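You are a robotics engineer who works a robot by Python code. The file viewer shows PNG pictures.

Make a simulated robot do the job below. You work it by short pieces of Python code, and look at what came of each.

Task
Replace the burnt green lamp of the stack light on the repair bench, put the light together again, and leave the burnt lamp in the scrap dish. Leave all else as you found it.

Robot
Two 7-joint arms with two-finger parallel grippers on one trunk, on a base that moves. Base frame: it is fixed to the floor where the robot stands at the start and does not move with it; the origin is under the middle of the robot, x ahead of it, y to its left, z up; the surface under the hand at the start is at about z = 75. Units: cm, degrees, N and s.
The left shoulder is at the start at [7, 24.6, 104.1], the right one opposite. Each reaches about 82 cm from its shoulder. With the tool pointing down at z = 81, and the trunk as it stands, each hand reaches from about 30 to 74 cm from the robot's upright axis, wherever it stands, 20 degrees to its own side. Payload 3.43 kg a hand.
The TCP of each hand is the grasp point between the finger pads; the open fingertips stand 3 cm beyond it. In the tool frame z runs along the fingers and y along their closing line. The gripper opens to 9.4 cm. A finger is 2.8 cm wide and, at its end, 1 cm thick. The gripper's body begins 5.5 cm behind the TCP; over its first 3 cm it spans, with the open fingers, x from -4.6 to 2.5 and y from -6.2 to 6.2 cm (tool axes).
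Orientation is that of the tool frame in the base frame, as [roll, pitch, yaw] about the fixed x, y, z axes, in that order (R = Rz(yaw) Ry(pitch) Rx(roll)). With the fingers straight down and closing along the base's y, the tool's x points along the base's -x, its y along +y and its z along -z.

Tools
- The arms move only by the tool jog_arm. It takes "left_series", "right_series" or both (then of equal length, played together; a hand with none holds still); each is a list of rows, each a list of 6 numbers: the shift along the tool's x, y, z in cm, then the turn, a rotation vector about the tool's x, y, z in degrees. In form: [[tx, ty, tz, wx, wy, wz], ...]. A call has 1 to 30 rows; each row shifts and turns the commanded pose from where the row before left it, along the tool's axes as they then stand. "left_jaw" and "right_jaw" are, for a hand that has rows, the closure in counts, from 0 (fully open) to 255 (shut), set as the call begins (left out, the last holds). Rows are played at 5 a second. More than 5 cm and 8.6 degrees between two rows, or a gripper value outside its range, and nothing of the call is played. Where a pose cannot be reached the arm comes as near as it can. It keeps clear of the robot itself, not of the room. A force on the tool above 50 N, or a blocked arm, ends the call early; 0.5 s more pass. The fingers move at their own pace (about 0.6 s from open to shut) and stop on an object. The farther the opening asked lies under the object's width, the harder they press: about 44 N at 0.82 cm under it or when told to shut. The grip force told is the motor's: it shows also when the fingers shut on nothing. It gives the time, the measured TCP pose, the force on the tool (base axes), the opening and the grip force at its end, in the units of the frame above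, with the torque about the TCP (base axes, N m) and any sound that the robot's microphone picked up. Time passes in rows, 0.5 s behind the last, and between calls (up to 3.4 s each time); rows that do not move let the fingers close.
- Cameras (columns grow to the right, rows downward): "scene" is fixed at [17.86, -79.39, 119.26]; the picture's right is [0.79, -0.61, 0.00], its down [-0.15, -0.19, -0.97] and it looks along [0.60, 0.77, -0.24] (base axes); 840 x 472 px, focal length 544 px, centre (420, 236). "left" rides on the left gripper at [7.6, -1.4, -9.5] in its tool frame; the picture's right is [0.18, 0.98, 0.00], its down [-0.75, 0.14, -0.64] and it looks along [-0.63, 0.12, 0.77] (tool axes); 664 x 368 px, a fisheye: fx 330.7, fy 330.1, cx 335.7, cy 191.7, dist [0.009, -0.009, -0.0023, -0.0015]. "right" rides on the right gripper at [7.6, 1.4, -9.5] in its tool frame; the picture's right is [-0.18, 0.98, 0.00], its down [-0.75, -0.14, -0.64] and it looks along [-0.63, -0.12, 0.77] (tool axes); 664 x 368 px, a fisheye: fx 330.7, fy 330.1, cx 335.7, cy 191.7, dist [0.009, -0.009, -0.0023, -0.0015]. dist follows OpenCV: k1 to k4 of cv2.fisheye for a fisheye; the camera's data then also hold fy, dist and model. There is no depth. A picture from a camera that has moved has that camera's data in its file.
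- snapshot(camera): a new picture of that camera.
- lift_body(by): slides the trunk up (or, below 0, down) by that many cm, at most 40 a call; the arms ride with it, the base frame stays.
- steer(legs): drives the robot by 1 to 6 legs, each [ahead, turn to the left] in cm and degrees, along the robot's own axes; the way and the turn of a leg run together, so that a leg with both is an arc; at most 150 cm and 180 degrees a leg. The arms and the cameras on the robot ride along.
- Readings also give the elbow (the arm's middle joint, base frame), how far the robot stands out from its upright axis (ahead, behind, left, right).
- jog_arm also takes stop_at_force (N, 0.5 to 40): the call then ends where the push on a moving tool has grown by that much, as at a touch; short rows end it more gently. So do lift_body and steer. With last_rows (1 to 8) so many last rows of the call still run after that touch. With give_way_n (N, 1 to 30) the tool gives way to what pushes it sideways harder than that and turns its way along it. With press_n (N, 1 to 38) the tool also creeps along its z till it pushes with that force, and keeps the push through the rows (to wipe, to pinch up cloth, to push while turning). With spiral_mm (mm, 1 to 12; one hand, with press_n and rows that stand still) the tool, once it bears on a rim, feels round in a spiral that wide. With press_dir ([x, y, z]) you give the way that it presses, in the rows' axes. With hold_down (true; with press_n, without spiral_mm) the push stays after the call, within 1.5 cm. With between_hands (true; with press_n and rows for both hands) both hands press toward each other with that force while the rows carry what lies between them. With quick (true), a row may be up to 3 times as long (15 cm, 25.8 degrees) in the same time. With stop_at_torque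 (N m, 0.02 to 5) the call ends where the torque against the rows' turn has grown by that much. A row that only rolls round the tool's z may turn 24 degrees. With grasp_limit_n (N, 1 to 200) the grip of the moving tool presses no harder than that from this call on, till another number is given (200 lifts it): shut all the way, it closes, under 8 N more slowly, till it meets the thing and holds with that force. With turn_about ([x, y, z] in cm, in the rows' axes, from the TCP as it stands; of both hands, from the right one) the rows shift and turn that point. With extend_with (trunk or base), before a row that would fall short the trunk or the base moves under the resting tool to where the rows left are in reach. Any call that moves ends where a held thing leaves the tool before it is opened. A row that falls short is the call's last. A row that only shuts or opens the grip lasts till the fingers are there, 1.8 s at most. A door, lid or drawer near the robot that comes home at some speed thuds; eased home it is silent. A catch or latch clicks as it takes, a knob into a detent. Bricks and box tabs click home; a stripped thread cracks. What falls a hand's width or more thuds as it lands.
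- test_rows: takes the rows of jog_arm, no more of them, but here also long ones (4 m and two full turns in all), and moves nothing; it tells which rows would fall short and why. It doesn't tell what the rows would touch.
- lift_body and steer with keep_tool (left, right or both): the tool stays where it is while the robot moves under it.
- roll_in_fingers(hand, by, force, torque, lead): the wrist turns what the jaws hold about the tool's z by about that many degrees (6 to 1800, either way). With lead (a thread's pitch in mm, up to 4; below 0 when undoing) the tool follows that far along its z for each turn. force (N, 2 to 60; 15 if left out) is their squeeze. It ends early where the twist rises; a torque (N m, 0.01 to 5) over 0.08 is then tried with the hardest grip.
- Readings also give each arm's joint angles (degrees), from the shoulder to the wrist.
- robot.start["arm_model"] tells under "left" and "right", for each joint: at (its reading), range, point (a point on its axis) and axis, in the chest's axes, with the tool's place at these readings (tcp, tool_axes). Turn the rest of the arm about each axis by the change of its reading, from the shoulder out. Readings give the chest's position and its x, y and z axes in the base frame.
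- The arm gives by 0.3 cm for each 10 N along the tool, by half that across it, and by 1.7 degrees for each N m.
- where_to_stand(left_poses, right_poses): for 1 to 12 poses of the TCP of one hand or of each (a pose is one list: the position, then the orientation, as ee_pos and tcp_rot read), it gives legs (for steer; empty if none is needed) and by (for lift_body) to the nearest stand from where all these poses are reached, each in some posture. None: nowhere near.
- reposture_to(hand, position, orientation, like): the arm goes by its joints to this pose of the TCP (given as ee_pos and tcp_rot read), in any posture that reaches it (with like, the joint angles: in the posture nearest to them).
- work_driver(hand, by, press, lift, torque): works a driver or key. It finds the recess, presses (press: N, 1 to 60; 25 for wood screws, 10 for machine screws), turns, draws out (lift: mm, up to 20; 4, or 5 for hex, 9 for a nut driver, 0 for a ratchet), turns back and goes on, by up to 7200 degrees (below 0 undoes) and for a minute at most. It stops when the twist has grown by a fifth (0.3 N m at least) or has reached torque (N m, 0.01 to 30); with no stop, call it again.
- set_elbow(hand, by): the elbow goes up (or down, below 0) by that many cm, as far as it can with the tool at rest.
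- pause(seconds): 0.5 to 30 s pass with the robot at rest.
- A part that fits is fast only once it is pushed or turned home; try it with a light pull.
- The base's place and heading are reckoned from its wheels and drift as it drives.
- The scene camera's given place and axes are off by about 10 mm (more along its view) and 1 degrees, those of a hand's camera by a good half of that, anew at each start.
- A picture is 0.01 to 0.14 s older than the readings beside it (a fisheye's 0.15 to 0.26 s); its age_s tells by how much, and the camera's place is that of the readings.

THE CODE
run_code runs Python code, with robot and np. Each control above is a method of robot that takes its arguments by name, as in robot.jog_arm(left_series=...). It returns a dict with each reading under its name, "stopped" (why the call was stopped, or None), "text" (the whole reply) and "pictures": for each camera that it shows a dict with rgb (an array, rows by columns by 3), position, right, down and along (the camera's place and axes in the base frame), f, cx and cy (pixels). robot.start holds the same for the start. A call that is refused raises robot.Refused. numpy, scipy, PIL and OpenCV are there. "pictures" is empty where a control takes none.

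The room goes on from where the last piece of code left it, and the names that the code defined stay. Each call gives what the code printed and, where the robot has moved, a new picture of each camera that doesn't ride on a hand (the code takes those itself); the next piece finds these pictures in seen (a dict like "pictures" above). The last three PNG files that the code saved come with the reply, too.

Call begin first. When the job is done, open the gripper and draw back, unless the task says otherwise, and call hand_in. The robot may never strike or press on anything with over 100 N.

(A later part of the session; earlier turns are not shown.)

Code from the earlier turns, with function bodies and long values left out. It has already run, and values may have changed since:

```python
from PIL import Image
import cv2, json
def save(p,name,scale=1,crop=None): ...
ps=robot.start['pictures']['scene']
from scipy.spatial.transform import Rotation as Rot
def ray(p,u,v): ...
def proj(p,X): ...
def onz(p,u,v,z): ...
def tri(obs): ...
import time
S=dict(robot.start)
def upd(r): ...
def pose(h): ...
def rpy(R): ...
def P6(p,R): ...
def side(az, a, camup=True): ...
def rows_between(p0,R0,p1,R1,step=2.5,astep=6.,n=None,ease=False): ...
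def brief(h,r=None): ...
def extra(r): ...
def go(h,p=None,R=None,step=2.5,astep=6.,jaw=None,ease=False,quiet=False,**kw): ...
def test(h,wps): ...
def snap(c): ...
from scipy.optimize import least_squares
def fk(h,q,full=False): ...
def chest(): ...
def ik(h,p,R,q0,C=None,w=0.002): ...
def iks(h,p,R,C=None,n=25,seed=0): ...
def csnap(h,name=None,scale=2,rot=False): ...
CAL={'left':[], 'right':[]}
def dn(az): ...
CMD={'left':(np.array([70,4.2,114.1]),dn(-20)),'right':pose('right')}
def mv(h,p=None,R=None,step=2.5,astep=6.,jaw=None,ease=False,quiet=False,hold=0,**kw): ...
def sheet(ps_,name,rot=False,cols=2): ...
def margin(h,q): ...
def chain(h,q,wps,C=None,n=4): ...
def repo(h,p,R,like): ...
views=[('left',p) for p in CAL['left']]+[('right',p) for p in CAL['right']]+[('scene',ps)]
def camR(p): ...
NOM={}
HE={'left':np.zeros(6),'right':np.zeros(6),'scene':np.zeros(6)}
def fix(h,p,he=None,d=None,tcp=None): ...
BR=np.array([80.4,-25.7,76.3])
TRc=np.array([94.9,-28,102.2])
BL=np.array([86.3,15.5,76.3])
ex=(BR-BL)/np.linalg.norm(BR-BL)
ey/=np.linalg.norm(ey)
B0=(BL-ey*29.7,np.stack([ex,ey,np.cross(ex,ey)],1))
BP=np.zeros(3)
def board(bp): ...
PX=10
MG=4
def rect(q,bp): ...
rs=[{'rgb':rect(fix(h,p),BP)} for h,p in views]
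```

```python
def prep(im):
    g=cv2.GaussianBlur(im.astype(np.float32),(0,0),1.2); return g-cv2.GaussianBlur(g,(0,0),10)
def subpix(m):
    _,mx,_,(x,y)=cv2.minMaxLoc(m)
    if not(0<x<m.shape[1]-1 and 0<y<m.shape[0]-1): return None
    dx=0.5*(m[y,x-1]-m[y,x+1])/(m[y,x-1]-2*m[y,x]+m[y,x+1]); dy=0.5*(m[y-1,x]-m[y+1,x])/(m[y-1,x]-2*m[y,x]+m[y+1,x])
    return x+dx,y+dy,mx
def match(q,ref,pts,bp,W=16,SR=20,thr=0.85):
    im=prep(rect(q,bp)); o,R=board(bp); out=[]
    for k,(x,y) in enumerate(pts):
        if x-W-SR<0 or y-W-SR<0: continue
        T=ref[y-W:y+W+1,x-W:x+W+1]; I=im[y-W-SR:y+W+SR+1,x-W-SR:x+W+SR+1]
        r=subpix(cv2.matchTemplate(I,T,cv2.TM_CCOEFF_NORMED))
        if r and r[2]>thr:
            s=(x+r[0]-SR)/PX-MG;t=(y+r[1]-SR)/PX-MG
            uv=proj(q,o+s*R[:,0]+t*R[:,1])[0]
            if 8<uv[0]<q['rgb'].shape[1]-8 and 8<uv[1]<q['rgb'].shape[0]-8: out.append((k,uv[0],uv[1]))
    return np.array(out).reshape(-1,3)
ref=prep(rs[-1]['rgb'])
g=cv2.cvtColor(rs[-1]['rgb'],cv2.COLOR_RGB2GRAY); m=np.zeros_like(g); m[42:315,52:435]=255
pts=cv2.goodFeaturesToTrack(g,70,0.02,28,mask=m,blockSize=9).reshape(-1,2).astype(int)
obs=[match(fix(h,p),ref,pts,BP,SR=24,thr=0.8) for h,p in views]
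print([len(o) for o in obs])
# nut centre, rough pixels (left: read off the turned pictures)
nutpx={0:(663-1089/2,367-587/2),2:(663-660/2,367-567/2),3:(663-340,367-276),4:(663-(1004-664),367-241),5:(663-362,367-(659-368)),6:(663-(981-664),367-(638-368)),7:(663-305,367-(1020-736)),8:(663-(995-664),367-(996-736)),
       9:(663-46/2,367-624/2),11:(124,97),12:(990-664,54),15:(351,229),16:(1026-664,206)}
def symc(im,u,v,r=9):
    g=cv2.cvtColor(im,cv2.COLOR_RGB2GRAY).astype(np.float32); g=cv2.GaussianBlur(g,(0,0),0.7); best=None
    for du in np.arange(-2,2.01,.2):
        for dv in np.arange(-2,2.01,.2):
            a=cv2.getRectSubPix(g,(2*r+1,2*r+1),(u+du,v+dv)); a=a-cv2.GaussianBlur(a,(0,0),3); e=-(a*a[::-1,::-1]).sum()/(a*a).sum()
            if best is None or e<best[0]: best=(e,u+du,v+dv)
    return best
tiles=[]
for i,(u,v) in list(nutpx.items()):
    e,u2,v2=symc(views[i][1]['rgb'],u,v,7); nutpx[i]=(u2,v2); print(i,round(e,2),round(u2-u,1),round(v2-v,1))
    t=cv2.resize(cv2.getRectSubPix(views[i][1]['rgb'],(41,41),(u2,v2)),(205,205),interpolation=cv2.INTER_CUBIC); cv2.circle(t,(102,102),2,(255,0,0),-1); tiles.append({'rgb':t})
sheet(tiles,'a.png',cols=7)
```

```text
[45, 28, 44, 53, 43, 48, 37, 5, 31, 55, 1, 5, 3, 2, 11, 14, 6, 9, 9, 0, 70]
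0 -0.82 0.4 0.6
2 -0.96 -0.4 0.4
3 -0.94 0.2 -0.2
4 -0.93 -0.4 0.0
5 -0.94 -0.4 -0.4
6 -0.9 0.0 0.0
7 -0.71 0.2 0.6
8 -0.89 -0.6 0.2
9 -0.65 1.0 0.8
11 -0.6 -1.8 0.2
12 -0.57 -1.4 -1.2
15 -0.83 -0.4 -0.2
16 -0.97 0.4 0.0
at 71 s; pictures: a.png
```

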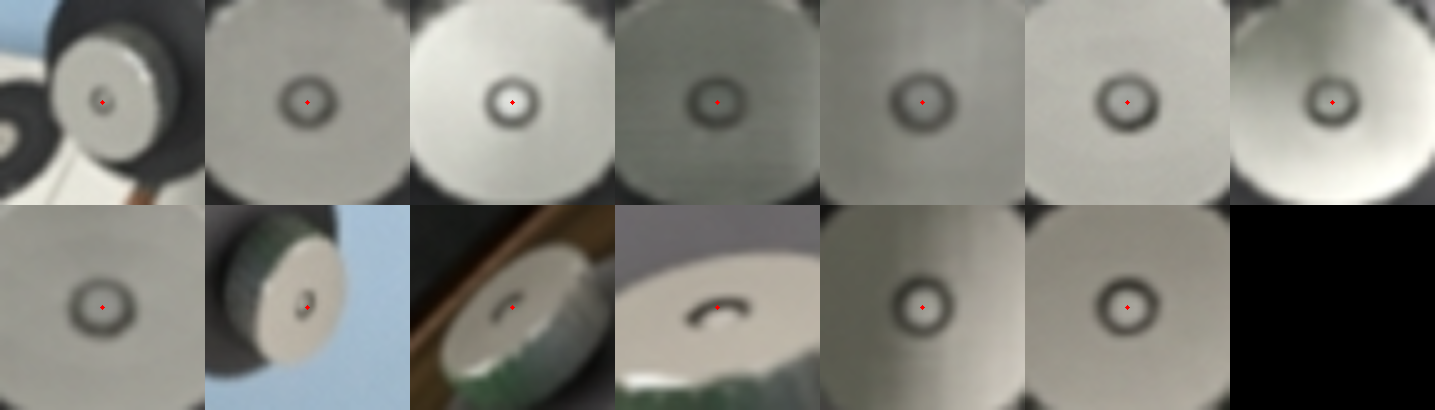

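```python
def match(q,ref,pts,bp,W=16,SR=20,thr=0.85):
    im=cv2.copyMakeBorder(prep(rect(q,bp)),60,60,60,60,cv2.BORDER_CONSTANT); o,R=board(bp); out=[];D=[]
    for k,(x,y) in enumerate(pts):
        T=ref[y-W:y+W+1,x-W:x+W+1]; I=im[60+y-W-SR:60+y+W+SR+1,60+x-W-SR:60+x+W+SR+1]
        r=subpix(cv2.matchTemplate(I,T,cv2.TM_CCOEFF_NORMED))
        if r and r[2]>thr:
            s=(x+r[0]-SR)/PX-MG;t=(y+r[1]-SR)/PX-MG
            uv=proj(q,o+s*R[:,0]+t*R[:,1])[0]
            if 8<uv[0]<q['rgb'].shape[1]-8 and 8<uv[1]<q['rgb'].shape[0]-8: out.append((k,uv[0],uv[1]));D.append(r[:2])
    out=np.array(out).reshape(-1,3)
    if len(out)>3:
        D=np.array(D); out=out[np.linalg.norm(D-np.median(D,0),axis=1)<10]
    else: out=out[:0]
    return out
obs=[match(fix(h,p),ref,pts,BP,SR=38,thr=0.8) for h,p in views]
print([len(o) for o in obs])
def camtcp(h,p):
    Rt=camR(p)@NOM[h][1].T; U,_,V=np.linalg.svd(Rt); Rt=U@V
    return p['position']-Rt@NOM0[h],Rt
NOM0={'left':np.array([7.6,-1.4,-9.5]),'right':np.array([7.6,1.4,-9.5])}
del nutpx[11],nutpx[12]
nv=len(views)-1
def BA(obs,st0,x0=None,sp=0.07,sr=0.1):
    n=len(st0)
    def un(x): return {'left':x[:6],'right':x[6:12],'scene':x[12:18]},x[18:21],x[21:24],x[24:24+6*nv].reshape(-1,6),x[24+6*nv:].reshape(-1,2)
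    def f(x):
        he,bp,nut,d,st=un(x); o,R=board(bp); X=o+st@R[:,:2].T; res=[]
        for i,(h,p) in enumerate(views):
            q=fix(h,p,he[h],d[i] if i<nv else None)
            if len(obs[i]): res.append(((proj(q,X[obs[i][:,0].astype(int)])-obs[i][:,1:])/0.4).ravel())
            if i in nutpx: res.append(((proj(q,nut)[0]-nutpx[i])/0.25))
            if h=='scene': res.append((proj(q,nut)[0]-(362.8,168.9))/0.5)
        res+= [(d/np.array([sp]*3+[sr]*3)).ravel(),x[:18]/1.0,(st-st0).ravel()/10]
        return np.concatenate(res)
    if x0 is None: x0=np.r_[np.zeros(21),[69.7,4.3,106.5],np.zeros(6*nv),st0.ravel()]
    s=least_squares(f,x0,loss='soft_l1',max_nfev=25)
    return un(s.x),s
st0=pts/PX-MG
t0=time.time()
(he,bp,nut,d,st),s=BA(obs,st0)
print(time.time()-t0,np.median(np.abs(s.fun)),{k:v.round(2) for k,v in he.items()},bp,nut); print(d.round(2))
```

```text
[45, 37, 44, 53, 43, 48, 48, 32, 32, 55, 47, 52, 39, 33, 24, 26, 47, 46, 32, 0, 70]
12.288060426712036 0.1494829993875868 {'left': array([ 0.09,  0.33, -1.61, -0.43, -0.05,  0.06]), 'right': array([ 1.35, -0.61,  1.07,  1.4 ,  0.04, -0.41]), 'scene': array([ 0.31, -0.69,  0.56, -0.21, -0.65, -0.14])} [-0.04841699 -0.32716445 -0.91819164] [ 69.54666732   4.4362873  107.55085989]
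[[-0.01 -0.04  0.05 -0.04 -0.28  0.05]
 [ 0.08 -0.03  0.01  0.05 -0.17 -0.05]
 [ 0.06  0.21 -0.01 -0.01  0.01  0.06]
 [-0.21  0.63 -0.04  0.46  0.02  0.05]
 [-0.08  1.08 -0.03  0.76 -0.09 -0.01]
 [-0.13  0.55  0.01  0.32  0.02  0.06]
 [ 0.39  0.1   0.12 -0.05 -0.19 -0.1 ]
 [ 0.83  0.22  0.02  0.06 -0.53 -0.06]
 [ 0.15  0.3  -0.04 -0.02 -0.02 -0.03]
 [ 2.24  1.13  1.73  1.05 -1.22  0.46]
 [-0.34  0.33  0.05  0.22  0.05  0.19]
 [ 0.11  0.16  0.01  0.04 -0.09 -0.09]
 [ 0.35  0.22  0.08  0.03 -0.16  0.06]
 [ 0.68  0.36  0.06  0.04 -0.13 -0.02]
 [ 0.68  0.51 -0.08  0.08  0.01 -0.01]
 [ 0.44 -0.41  0.27 -0.18 -0.25  0.1 ]
 [-0.21 -0.    0.1   0.02 -0.04  0.02]
 [-0.21  0.65  0.02  0.24  0.04 -0.01]
 [ 0.08  0.56  0.14  0.12  0.01  0.01]
 [ 0.   -0.   -0.   -0.    0.    0.  ]]
at 71 s; pictures: none, as the robot has not moved
```

```python
def BA(obs,st0,x0=None,sp=0.07,sr=0.1,sk=1e-3,usecam=False):
    def un(x): return {'left':x[:6],'right':x[6:12],'scene':x[12:18]},x[18:21],x[21:24],x[24:24+6*nv].reshape(-1,6),x[24+6*nv:-9].reshape(-1,2),x[-9:].reshape(3,3)
    tc=[(camtcp(h,p) if usecam and h!='scene' else None) for h,p in views]
    def f(x):
        he,bp,nut,d,st,K=un(x); o,R=board(bp); X=o+st@R[:,:2].T; res=[]
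        for i,(h,p) in enumerate(views):
            q=fix(h,p,he[h],d[i] if i<nv else None,tc[i]); k=K[['left','right','scene'].index(h)]
            q['f']=q['f']+k[0]; q['fy']=q.get('fy',0)+k[0]; q['cx']+=k[1]; q['cy']+=k[2]
            if len(obs[i]): res.append(((proj(q,X[obs[i][:,0].astype(int)])-obs[i][:,1:])/0.3).ravel())
            if i in nutpx: res.append(((proj(q,nut)[0]-nutpx[i])/0.25))
            if h=='scene': res.append((proj(q,nut)[0]-(362.8,168.9))/0.5)
        r=np.concatenate(res); r=np.sign(r)*np.sqrt(8*(np.sqrt(1+r*r/4)-1))
        return np.concatenate([r,(d/np.array([sp]*3+[sr]*3)).ravel(),x[:18]/1.0,(st-st0).ravel()/10,K.ravel()/sk])
    if x0 is None: x0=np.r_[np.zeros(21),[69.7,4.3,106.5],np.zeros(6*nv),st0.ravel(),np.zeros(9)]
    s=least_squares(f,x0,method='lm',max_nfev=5000)
    return un(s.x),s
np.set_printoptions(suppress=True,linewidth=150)
t0=time.time()
for uc,sk in ((False,1e-3),(True,1e-3),(True,5)):
    (he,bp,nut,d,st,K),s=BA(obs,st0,sk=sk,usecam=uc)
    print(uc,sk,round(time.time()-t0),s.cost,np.median(np.abs(s.fun)),{k:v.round(2) for k,v in he.items()},bp,nut,K.round(2)); print(d.std(0).round(3))
print(d.round(2))
```

```text
False 0.001 14 254.84840935378142 0.1837763237025475 {'left': array([ 0.25, -0.12, -0.11, -0.12, -0.66,  0.18]), 'right': array([-0.15, -0.28,  0.81,  0.9 ,  0.41,  0.03]), 'scene': array([-0.72, -1.67,  0.21, -0.92, -0.39,  0.24])} [-0.52533001  0.32235086  0.08118314] [ 69.08887236   3.65765473 105.95427245] [[-0.  0.  0.]
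 [-0.  0.  0.]
 [-0.  0. -0.]]
[0.049 0.054 0.058 0.059 0.063 0.075]
True 0.001 29 249.6461317155215 0.18519456258427663 {'left': array([ 0.32, -0.07, -0.15, -0.09, -0.68,  0.2 ]), 'right': array([-0.22, -0.28,  0.81,  0.87,  0.44,  0.07]), 'scene': array([-0.88, -1.83,  0.2 , -0.94, -0.36,  0.25])} [-0.54810788  0.35312071  0.16543559] [ 69.07152275   3.6067502  105.87619039] [[-0.  0.  0.]
 [-0.  0.  0.]
 [-0.  0. -0.]]
[0.065 0.054 0.035 0.057 0.043 0.055]
True 5 45 244.98589847128514 0.1805719563704269 {'left': array([ 0.28, -0.08, -0.06, -0.19, -0.58,  0.2 ]), 'right': array([-0.23, -0.28,  0.81,  0.71,  0.55,  0.1 ]), 'scene': array([-0.74, -1.56,  0.12, -0.89, -0.13,  0.21])} [-0.51085013  0.39392808  0.18295026] [ 69.07114644   3.60997028 105.87450337] [[-0.92  0.45  0.37]
 [-0.22  0.71  0.9 ]
 [-1.85  1.94 -0.62]]
[0.065 0.054 0.038 0.048 0.041 0.059]
[[-0.07 -0.02  0.04 -0.01  0.01  0.07]
 [-0.05  0.01 -0.01 -0.04  0.07 -0.02]
 [ 0.09 -0.14 -0.   -0.03 -0.08 -0.08]
 [-0.    0.05 -0.09  0.02 -0.01 -0.07]
 [-0.09 -0.    0.06 -0.03  0.   -0.04]
 [ 0.    0.01 -0.03  0.01  0.02  0.07]
 [-0.02  0.11 -0.02  0.06  0.04 -0.05]
 [-0.03 -0.03  0.03  0.01  0.05  0.02]
 [ 0.06  0.05  0.02 -0.09  0.01  0.1 ]
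 [ 0.05 -0.06 -0.03  0.04 -0.09  0.01]
 [-0.04  0.02  0.02 -0.    0.02  0.12]
 [ 0.04  0.08 -0.03  0.02 -0.06  0.01]
 [ 0.07 -0.04  0.01 -0.01 -0.04 -0.01]
 [ 0.06 -0.01 -0.06 -0.01 -0.05 -0.03]
 [-0.09 -0.01 -0.01  0.12 -0.   -0.04]
 [ 0.03  0.   -0.    0.02  0.04 -0.04]
 [ 0.14 -0.01  0.01 -0.09  0.04 -0.09]
 [-0.1   0.07  0.08  0.08  0.01  0.08]
 [-0.05 -0.07  0.01 -0.02  0.    0.04]
 [ 0.    0.    0.    0.    0.    0.  ]]
at 71 s; pictures: none, as the robot has not moved
```

```python
def avgtcp(h,p):
    if 'tcp0' not in p: p['tcp0']=p['tcp']
    a,Ra=p['tcp0']; b,Rb=camtcp(h,p); p['tcp']=((a+b)/2,Rot.from_matrix([Ra,Rb]).mean().as_matrix())
for h,p in views[:-1]: avgtcp(h,p)
(he,bp,nut,d,st,K),s=BA(obs,st0,sp=0.05,sr=0.07)
HE.update(he); BP=bp; DV=d; NUT=nut; ST=st
print(s.cost,{k:v.round(2) for k,v in he.items()},bp,nut,d.std(0))
J=s.jac; cov=np.linalg.inv(J.T@J); print(np.sqrt(np.diag(cov))[:24].round(3))
def circ(c,z,r,n=90):
    a=np.linspace(0,2*np.pi,n); return np.stack([c[0]+r*np.cos(a),c[1]+r*np.sin(a),np.full(n,z)],1)
def overlay(q,curves,name,scale=2,crop=None,rot=False,dots=True):
    im=q['rgb']; x0=y0=0
    if crop: x0,y0=crop[:2]; im=im[crop[1]:crop[3],crop[0]:crop[2]]
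    im=cv2.resize(im,None,fx=scale,fy=scale,interpolation=cv2.INTER_CUBIC)
    for c in curves:
        uv=(proj(q,c)-[x0,y0]+0.5)*scale-0.5
        for u,v in uv: cv2.circle(im,(int(round(u)),int(round(v))),1,(255,255,0),-1)
    if rot: im=np.rot90(im,2)
    if name: Image.fromarray(im).save(name)
    return im
def unwrap(q,c,r,z0=74,z1=108,pxcm=25,span=85):
    a0=np.arctan2(q['position'][1]-c[1],q['position'][0]-c[0])
    a,z=np.meshgrid(a0+np.radians(np.linspace(-span,span,200)),np.arange(z1,z0,-1/pxcm))
    uv=proj(q,np.stack([c[0]+r*np.cos(a.ravel()),c[1]+r*np.sin(a.ravel()),z.ravel()],1)).astype(np.float32)
    return cv2.remap(q['rgb'],uv[:,0].reshape(a.shape),uv[:,1].reshape(a.shape),cv2.INTER_CUBIC)
def planeview(q,c,z0=74,z1=108,pxcm=30,w=4):
    dv=np.array(c[:2])-q['position'][:2]; dv/=np.linalg.norm(dv); e=np.array([dv[1],-dv[0]])
    a,z=np.meshgrid(np.arange(-w,w,1/pxcm),np.arange(z1,z0,-1/pxcm))
    uv=proj(q,np.stack([c[0]+e[0]*a.ravel(),c[1]+e[1]*a.ravel(),z.ravel()],1)).astype(np.float32)
    return cv2.remap(q['rgb'],uv[:,0].reshape(a.shape),uv[:,1].reshape(a.shape),cv2.INTER_CUBIC)
qs=[fix(*views[i],d=DV[i]) for i in (12,13,14)]+[fix('scene',ps)]
im=np.hstack([planeview(q,NUT) for q in qs])
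for k in range(4):
    for x in (-2.5,2.5): im[::6,int(240*k+120+30*x)]=(255,255,0)
Image.fromarray(im).save('a.png')
im=np.hstack([unwrap(q,NUT,2.5,pxcm=30) for q in qs]).copy()
for z in range(75,108):
    y=int((108-z)*30); im[y,::5]=(255,255,0); cv2.putText(im,str(z),(0,y),0,0.4,(255,255,255))
Image.fromarray(im).save('b.png')
```

```text
254.98563500768128 {'left': array([ 0.3 , -0.1 , -0.14, -0.1 , -0.67,  0.19]), 'right': array([-0.18, -0.27,  0.81,  0.87,  0.41,  0.05]), 'scene': array([-0.83, -1.77,  0.25, -0.95, -0.36,  0.25])} [-0.54495435  0.36398246  0.15521344] [ 69.07846744   3.62966825 105.90284616] [0.04204623 0.03638224 0.02795675 0.04098489 0.03841781 0.04723826]
[0.03  0.027 0.056 0.035 0.044 0.048 0.046 0.028 0.039 0.038 0.037 0.049 0.154 0.105 0.147 0.07  0.077 0.068 0.049 0.056 0.051 0.023 0.021 0.052]
at 71 s; pictures: a.png, b.png
```

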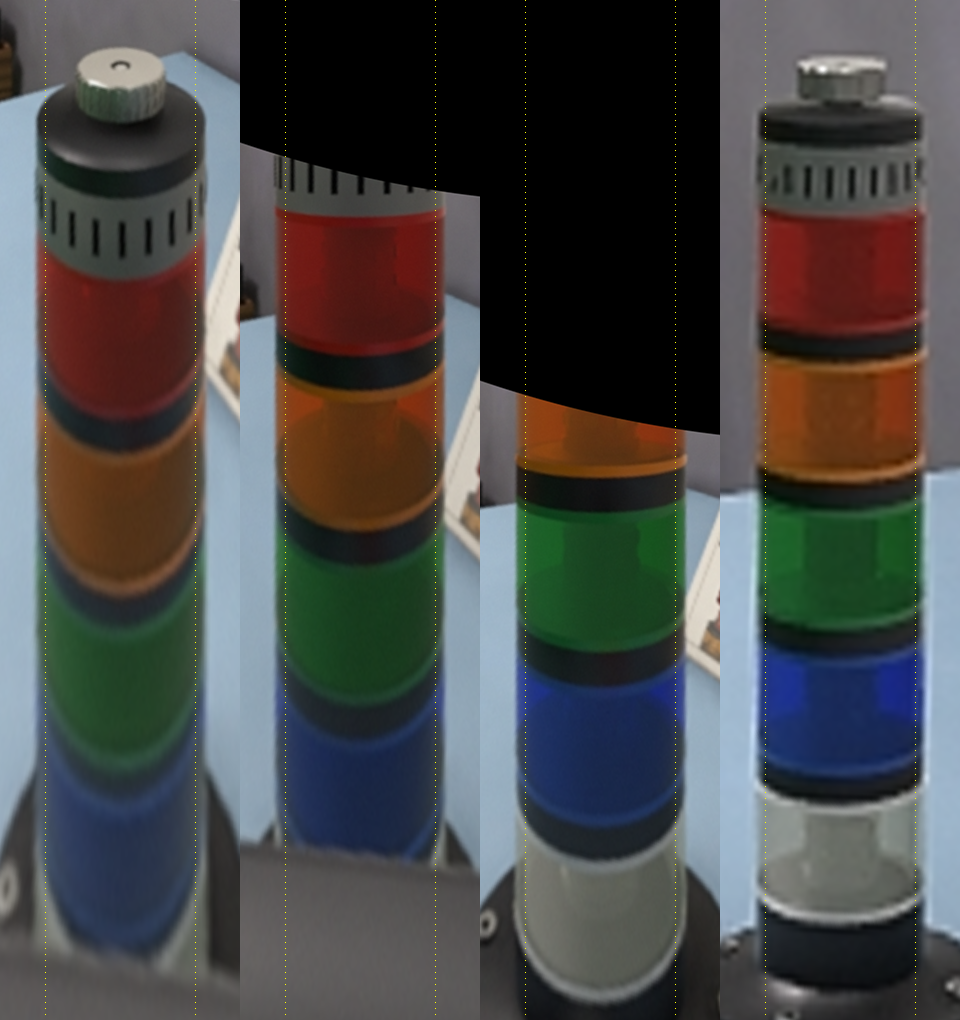

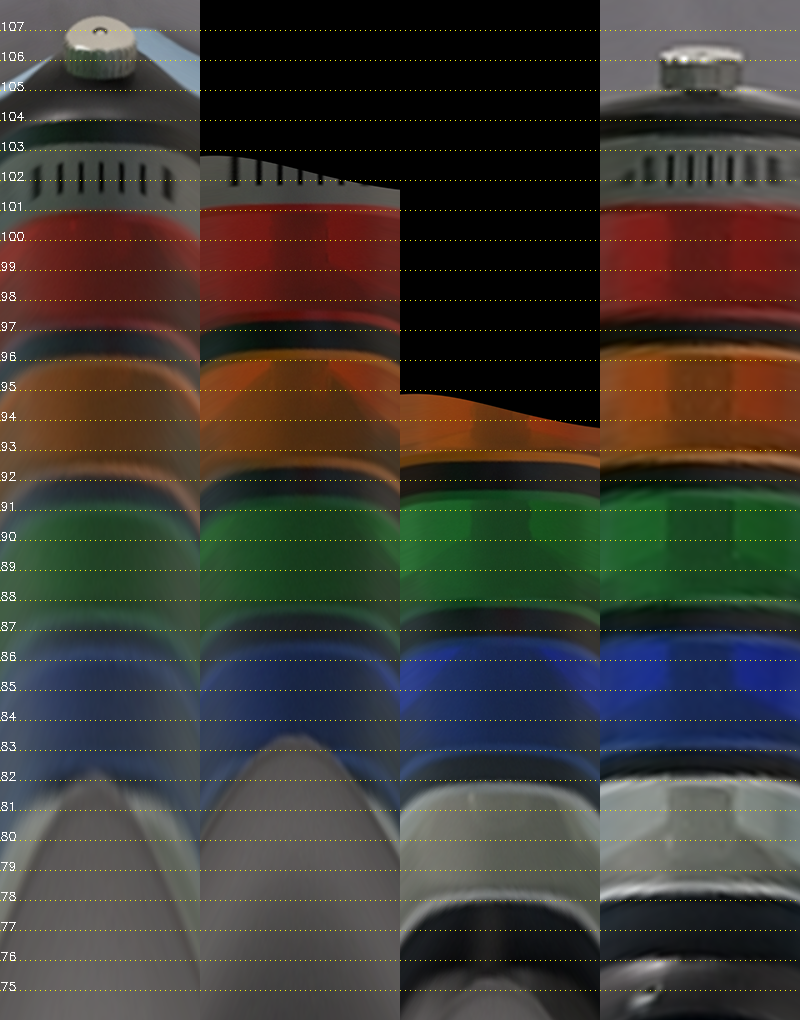

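```python
im=np.hstack([unwrap(q,NUT,2.75,pxcm=34,span=70) for q in qs]).copy()
for z in range(75,108):
    y=int((108-z)*34); im[y,::5]=(255,255,0); cv2.putText(im,str(z),(0,y),0,0.4,(255,255,255))
Image.fromarray(im).save('b.png')
overlay(qs[0],[circ(NUT,105.9,1.45),circ(NUT,104.9,1.45),circ(NUT,104.3,2.75),circ(NUT,103.5,2.75)],'a.png',7,(260,20,400,150))
q1=fix(*views[19]); q2=fix(*views[18],d=DV[18]); q3=fix(*views[10],d=DV[10]); q4=fix('scene',ps); q5=fix(*views[9],d=DV[9])
LAMP,e=tri([(q1,720.5/2-.25,368/2-.25),(q2,1119-664,558-368),(q3,842/2-.25,327/2-.25),(q4,632.8,368.2),(q5,663-762/2,367-483/2)]); print(LAMP,e)
overlay(q1,[circ(LAMP,LAMP[2],1.25,40),circ(LAMP,75,1.25,40),circ(LAMP,LAMP[2],0.33,16)],'c.png',10,(325,155,405,230));
```

```text
[ 89.32 -40.9   77.9 ] [0.05, 0.1, 0.04, 0.04, 0.12]
at 71 s; pictures: b.png, a.png, c.png
```

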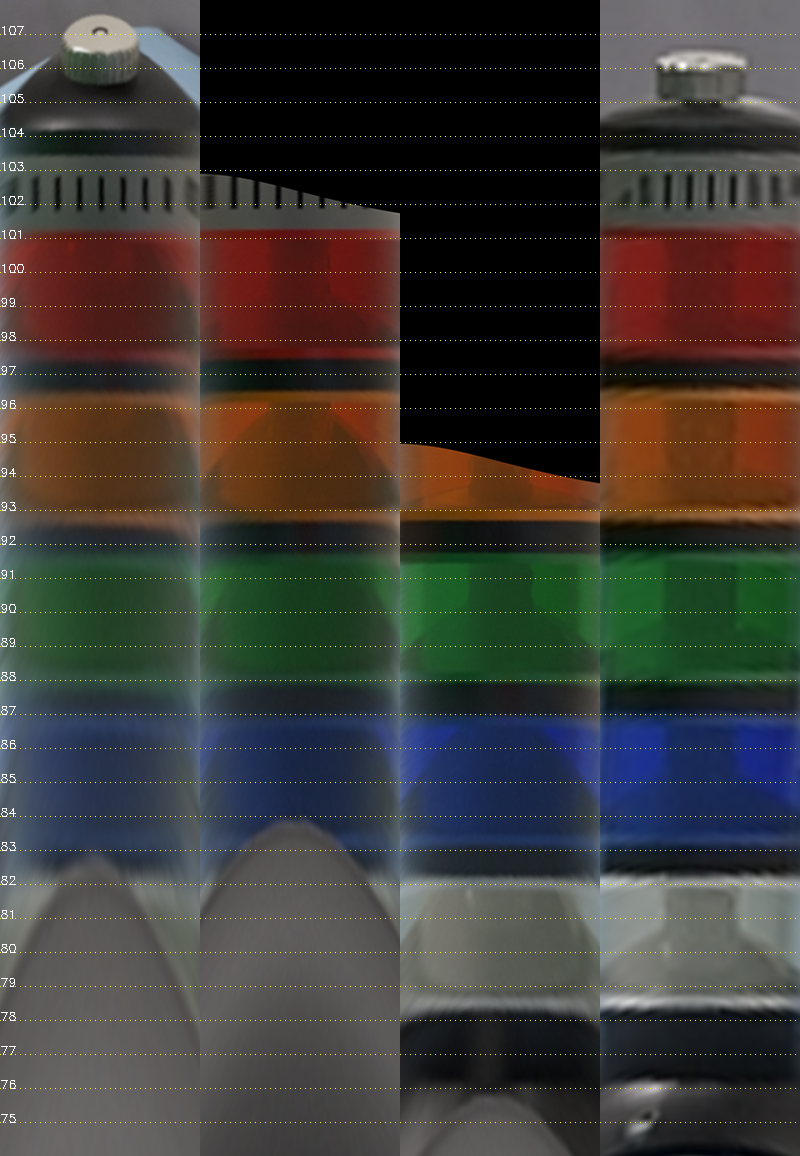

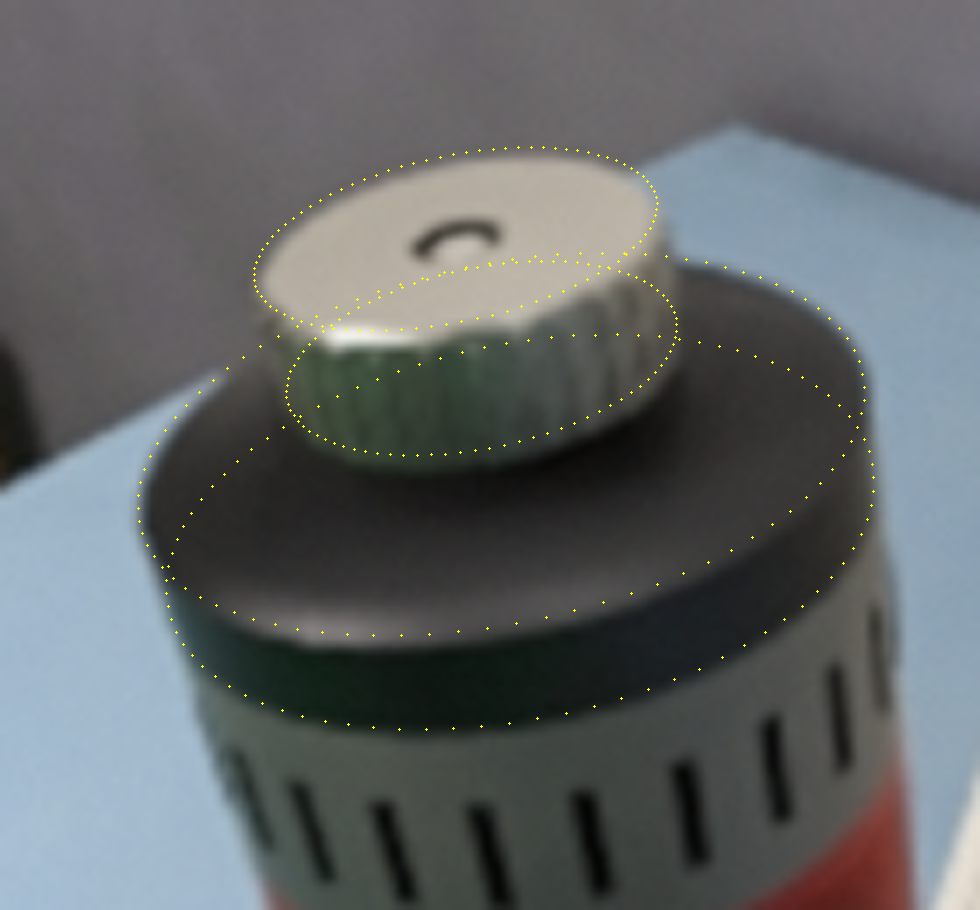

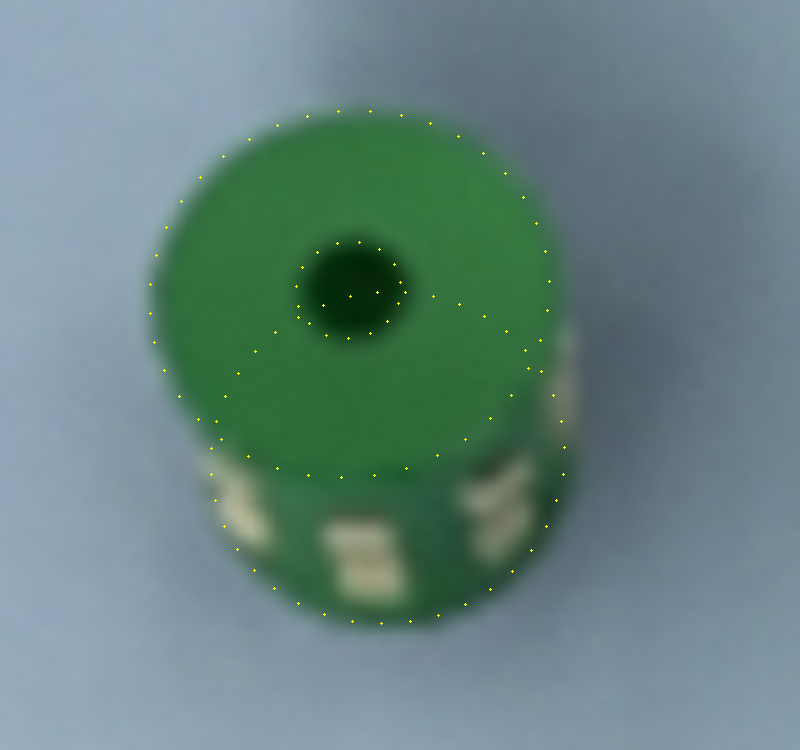

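```python
def cs(h):
    p=csnap(h); avgtcp(h,p); return fix(h,p)
def fingers(q,gap):
    t,R=q['tcp']; out=[]
    for sy in (-1,1):
        L=[[x,sy*gap/2,3] for x in np.linspace(-1.4,1.4,15)]+[[sx*1.4,sy*gap/2,z] for sx in (-1,1) for z in np.linspace(-3,3,25)]
        out.append(t+np.array(L)@R.T)
    return out
mv('right',[80,-42,92],side(-5,28,True))
mv('left',[NUT[0],NUT[1],116],dn(-20),quiet=True)
mv('left',[NUT[0],NUT[1],110],dn(-20))
q=cs('left'); print(q['tcp'][0])
overlay(q,fingers(q,9.44)+[circ(NUT,105.85,1.5)],'a.png',2)
overlay(q1,fingers(q1,9.4),'b.png',2);
```

```text
right pos [79.79, -42.01, 92.01] err [-0.21 -0.01  0.01] [ 0.19 -0.02 -0.05] F [-0.2, 0.3, -0.2] T [0.0, 0.02, 0.03] gap 9.4 grip 0.0 q [123, 56, 29, 92, 12, 26, 97]
left pos [68.85, 3.72, 110.12] err [-0.23  0.09  0.12] [-0.07 -0.19  0.1 ] F [0.0, 0.1, 0.9] T [-0.01, -0.03, 0.0] gap 9.44 grip 0.1 q [139, -6, 32, 58, 14, -100, 41]
[ 68.93238148   3.68725588 110.11027972]
at 77 s; pictures: scene, a.png, b.png
```

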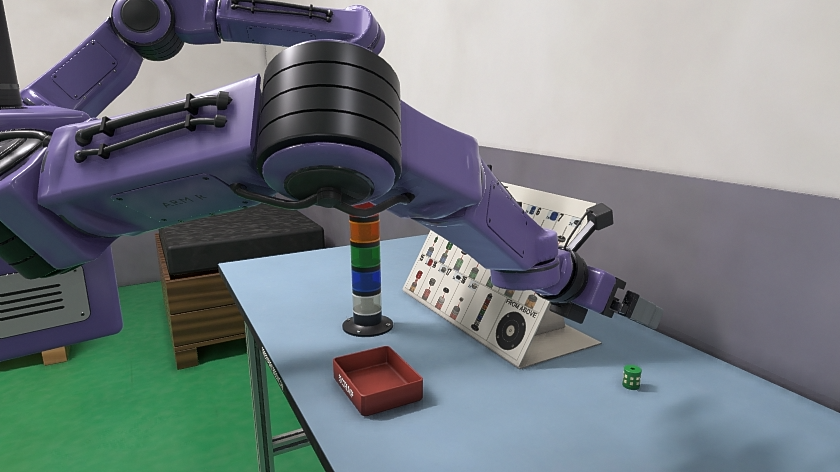

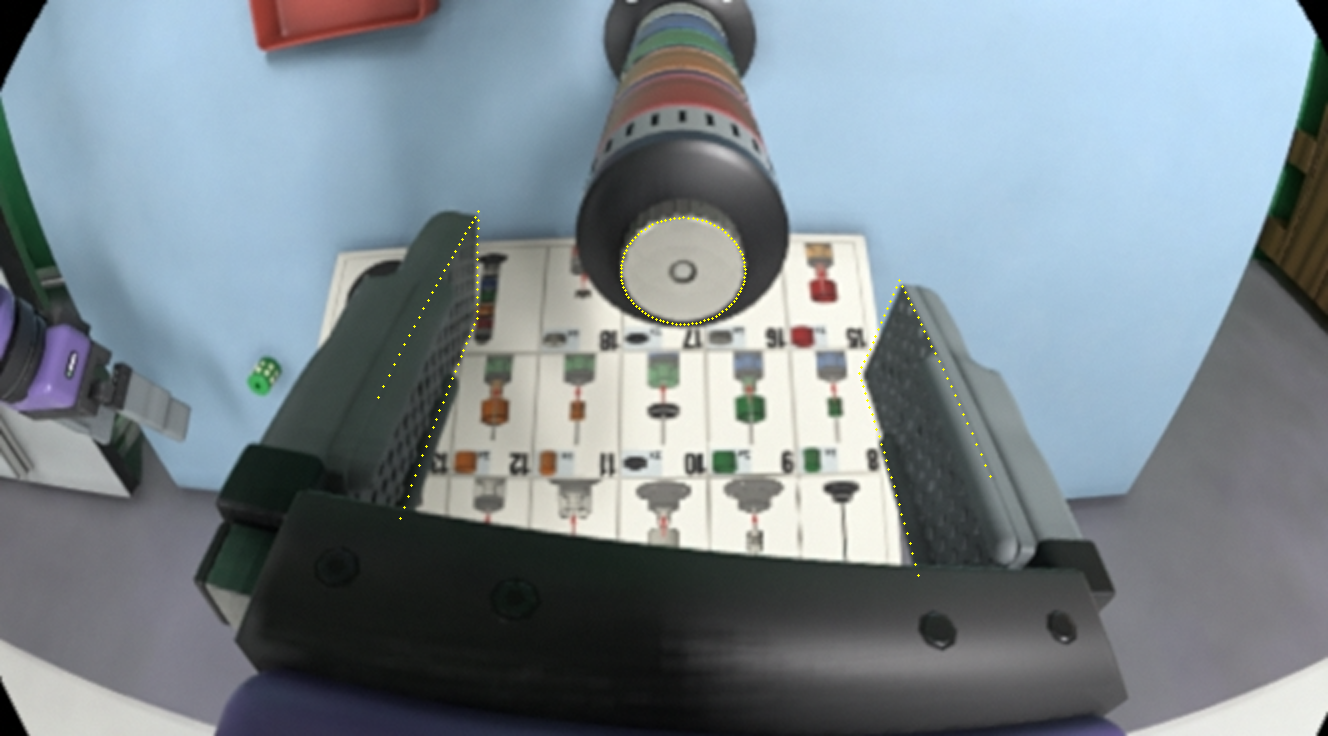

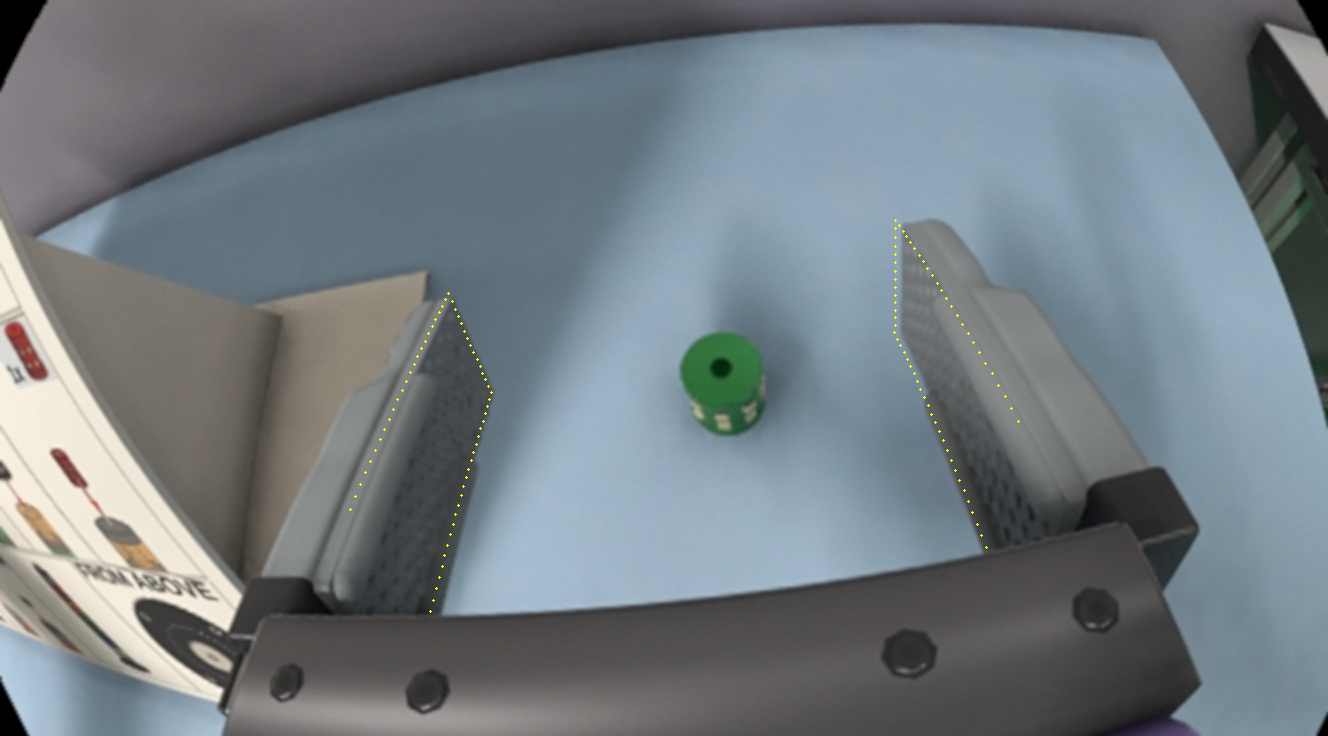

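```python
RW=(np.array([64.5,-8.5,103.]),side(65,-15,True))
test('right',[([68,-32,102],side(25,15,True)),RW])
mv('right',[68,-32,102],side(25,15,True)); mv('right',*RW); print(S['right_elbow'])
q=cs('right'); overlay(q,[],'a.png',2);
```

```text
every row is in reach
right pos [67.94, -32.02, 102.02] err [-0.06 -0.02  0.02] [ 0.08 -0.18  0.1 ] F [0.8, 0.0, 0.3] T [0.02, 0.0, 0.02] gap 9.4 grip 0.0 q [140, 93, 36, 121, 64, 16, 14]
right pos [64.39, -8.39, 103.16] err [-0.11  0.11  0.16] [ 0.15 -0.16 -0.11] F [0.2, 0.0, -0.2] T [0.01, -0.03, -0.01] gap 9.4 grip 0.1 q [107, 56, 50, 113, 87, -51, 27]
[37.02, -47.69, 113.32]
at 84 s; pictures: scene, a.png
```

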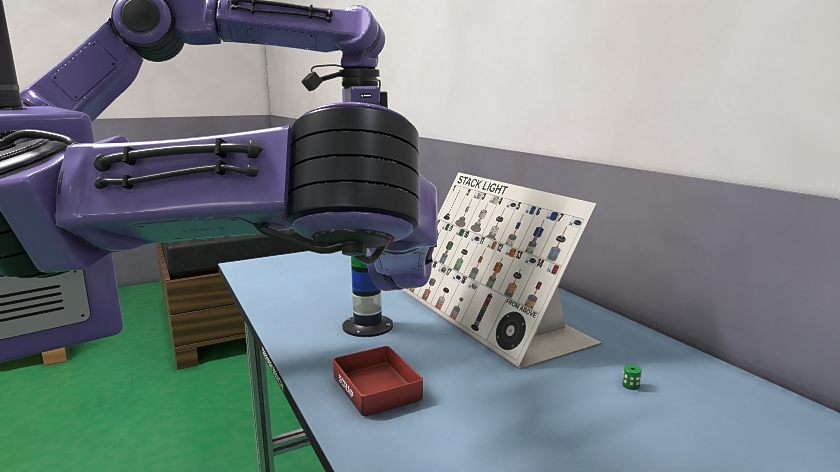

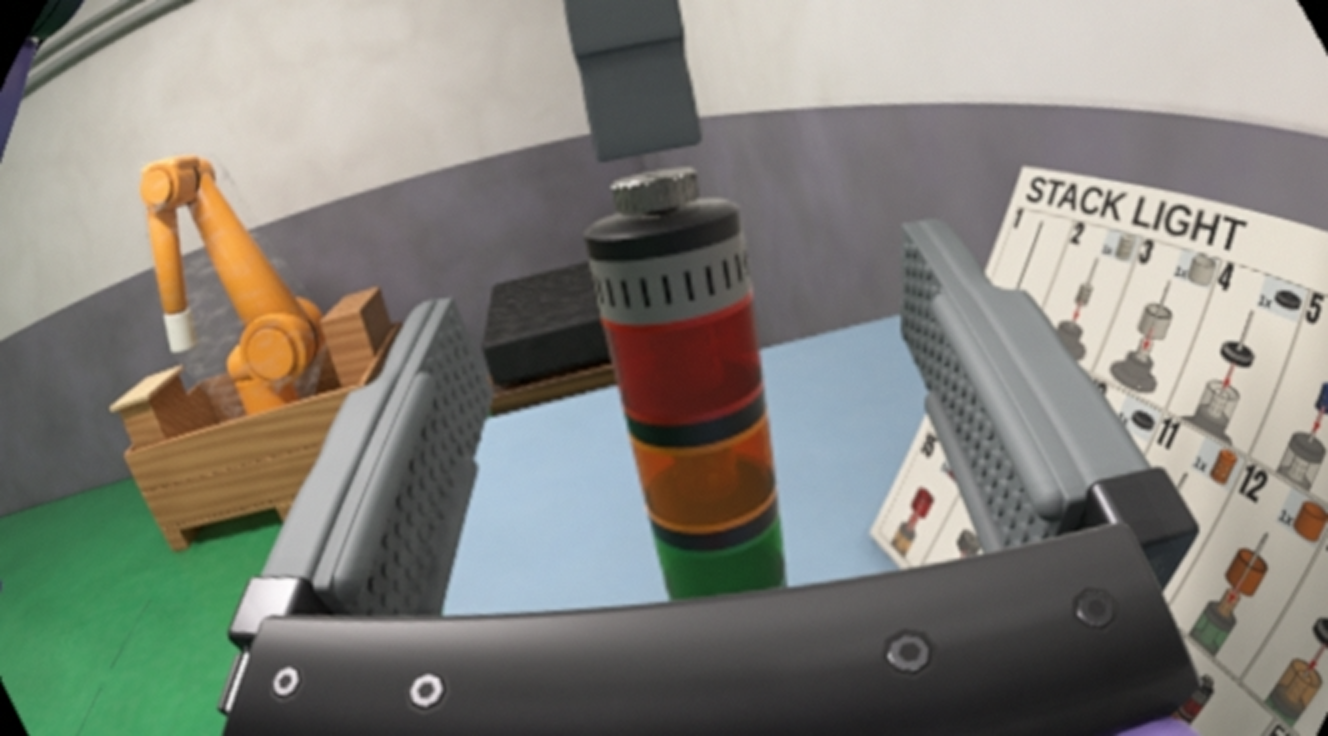

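```python
def sync(h,g=0.6):
    q=cs(h); t,R=q['tcp']; p0,R0=CMD[h]
    rv=Rot.from_matrix(R@R0.T).as_rotvec()
    CMD[h]=(p0+g*(t-p0),Rot.from_rotvec(g*rv).as_matrix()@R0)
    print('sync',h,(t-p0).round(2),np.degrees(rv).round(2)); return q
sync('left',0.7)
mv('left',[NUT[0],NUT[1],108.6],dn(-20),jaw=130,step=0.7)
sync('left',0.5)
mv('left',[NUT[0],NUT[1],107.8],dn(-20),step=0.4)
ql=cs('left'); qr=cs('right'); print(ql['tcp'][0])
overlay(ql,[circ(NUT,105.85,1.5)],'a.png',4,(230,80,450,260)); overlay(qr,[],'b.png',6,(260,40,400,150));
```

```text
sync left [-0.14  0.04  0.09] [-0.08 -0.2   0.03]
left pos [69.1, 3.65, 108.53] err [ 0.02  0.02 -0.07] [-0.07 -0.19  0.1 ] F [-0.4, -0.6, -0.3] T [-0.01, 0.02, -0.01] gap 4.62 grip 0.0 q [139, -6, 32, 60, 13, -97, 40]
sync left [-0.02 -0.02 -0.09] [-0.06 -0.16  0.03]
left pos [69.19, 3.63, 107.82] err [0.11 0.   0.02] [-0.01 -0.32  0.  ] F [-0.1, 0.1, 0.7] T [-0.01, 0.01, 0.0] gap 4.62 grip 0.0 q [138, -6, 31, 61, 12, -96, 40]
[ 69.1394275    3.57855384 107.72635028]
at 88 s; pictures: scene, a.png, b.png
```

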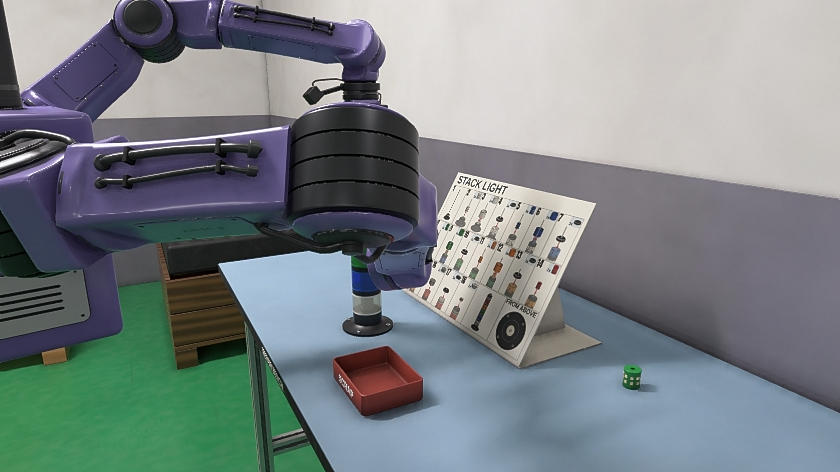

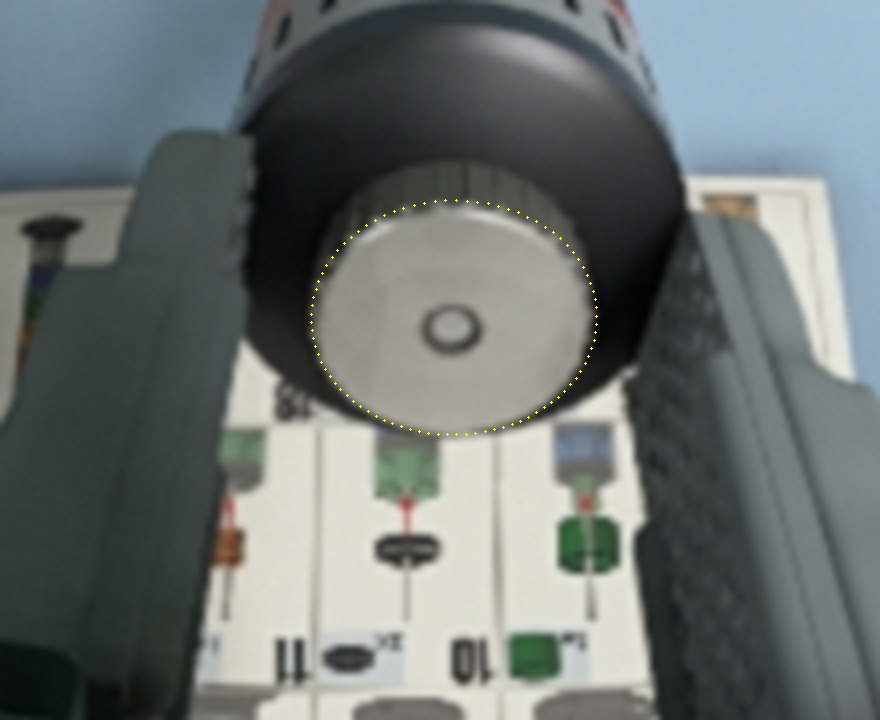

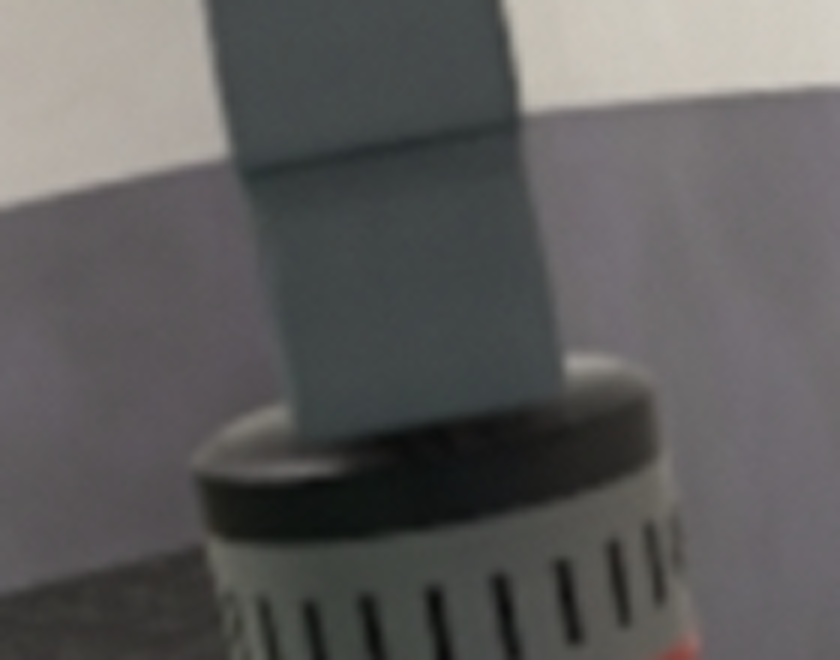

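```python
def grip(h,jaw,lim=None,n=6):
    kw={h+'_series':[[0.]*6]*n,h+'_jaw':int(jaw)}
    if lim: kw['grasp_limit_n']=lim
    r=upd(robot.jog_arm(**kw)); extra(r); brief(h); return r
grip('left',255,35,8)
for az in (-18,-16,-13,-9,-3,10,30):
    r=mv('left',None,dn(az),hold=3)
    if r['bad']: break
ql=cs('left'); overlay(ql,[circ(NUT,105.85,1.5)],'a.png',4,(230,80,450,260));
```

```text
> left joints allow a turn about the tool's z of: [270.0, -80.0]
left pos [69.19, 3.6, 107.8] rot [-179.9, 0.2, 159.9] F [2.0, -0.7, 1.4] T [-0.03, 0.0, 0.0] gap 2.7 grip 34.0 | stopped: None
left pos [69.19, 3.6, 107.8] err [ 0.11 -0.03  0.  ] [-0.28 -0.22 -0.4 ] F [-0.2, 0.0, 0.6] T [0.02, 0.04, -0.1] gap 2.7 grip 34.3 q [138, -6, 31, 61, 13, -96, 41]
left pos [69.2, 3.6, 107.8] err [ 0.12 -0.03  0.  ] [-0.15 -0.16 -0.6 ] F [-0.8, 0.3, -0.7] T [0.08, -0.01, -0.07] gap 2.7 grip 34.0 q [139, -7, 30, 61, 14, -96, 42]
left pos [69.2, 3.6, 107.8] err [ 0.12 -0.03  0.  ] [-0.12 -0.07 -0.4 ] F [1.3, 1.1, 0.2] T [0.03, 0.01, -0.09] gap 2.7 grip 34.5 q [139, -7, 30, 61, 14, -95, 45]
left pos [69.2, 3.61, 107.8] err [ 0.12 -0.02  0.  ] [-0.13 -0.18 -0.1 ] F [-0.6, 1.1, 0.8] T [0.04, 0.01, -0.08] gap 2.7 grip 34.0 q [139, -8, 29, 61, 15, -95, 49]
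left pos [69.2, 3.62, 107.8] err [ 0.12 -0.01  0.  ] [-0.11 -0.19 -0.4 ] F [0.7, 2.5, 1.0] T [-0.01, 0.0, -0.05] gap 2.7 grip 34.9 q [140, -8, 28, 61, 17, -95, 54]
left pos [69.2, 3.64, 107.81] err [0.12 0.01 0.01] [-0.18 -0.13 -0.2 ] F [0.7, 0.5, 3.7] T [-0.03, 0.03, -0.08] gap 2.7 grip 34.0 q [140, -10, 25, 61, 20, -95, 65]
left pos [69.18, 3.67, 107.81] err [0.1  0.04 0.01] [ 0.1  -0.17 -0.3 ] F [-0.9, 2.8, 3.0] T [0.03, 0.01, -0.09] gap 2.7 grip 34.2 q [142, -13, 21, 61, 25, -94, 83]
at 98 s; pictures: scene, a.png
```

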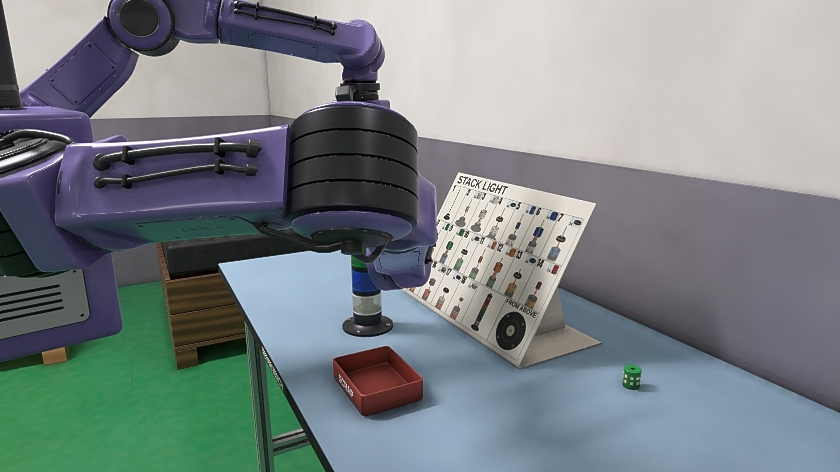

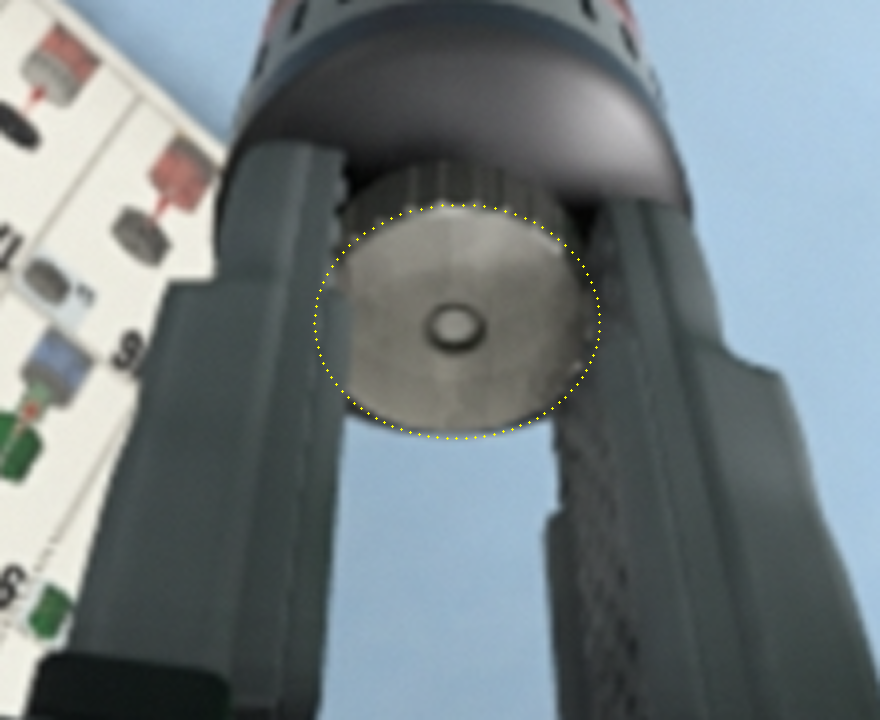

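```python
r=upd(robot.roll_in_fingers(hand='left',by=-360,force=20,lead=-1.25)); print(r['text'])
ql=cs('left'); qr=cs('right')
overlay(ql,[circ(NUT,105.85,1.5)],'a.png',4,(230,80,450,260)); overlay(qr,[circ(NUT,105.85,1.5,30)],'b.png',6,(260,40,400,150));
```

```text
t: 131.3
left_ee_pos: [69.16, 3.65, 107.83]
left_tcp_rot: [-179.5, 0.2, -150.4]
left_contact_force: [0.1, -0.2, 0.6]
left_mean force: [-0.17, -0.26, -0.18]
left_torque: [-0.02, -0.03, 0.0]
left_finger_gap: 4.21
left_grip_force: 0.0
left_joint angles: [138.5, -5.6, 31.7, 61.5, 11.9, -95.2, 89.2]
left_elbow: [39.96, 20.23, 129.75]
right_ee_pos: [64.34, -8.35, 103.06]
right_tcp_rot: [0.4, -74.8, -115.5]
right_contact_force: [0.4, -0.4, -0.9]
right_mean force: [-0.01, 0.22, -0.03]
right_torque: [0.0, 0.02, 0.02]
right_finger_gap: 9.4
right_grip_force: 0.1
right_joint angles: [107.3, 55.8, 49.8, 113.1, 87.4, -51.1, 27.2]
right_elbow: [37.02, -47.69, 113.32]
trunk travel left (down, up): [-68.0, 16.0]
robot x, y, heading: [12.19, 0.01, -0.0]
stands out: [62.9, 27.2, 30.9, 55.2]
chest position: [11.97, -0.03, 110.06]
chest axes: [[1.0, 0.0004, -0.0002], [-0.0004, 1.0, 0.0001], [0.0002, -0.0001, 1.0]]
fingers rolled: -360.0
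strokes: 3
at 132 s; pictures: scene, a.png, b.png
```

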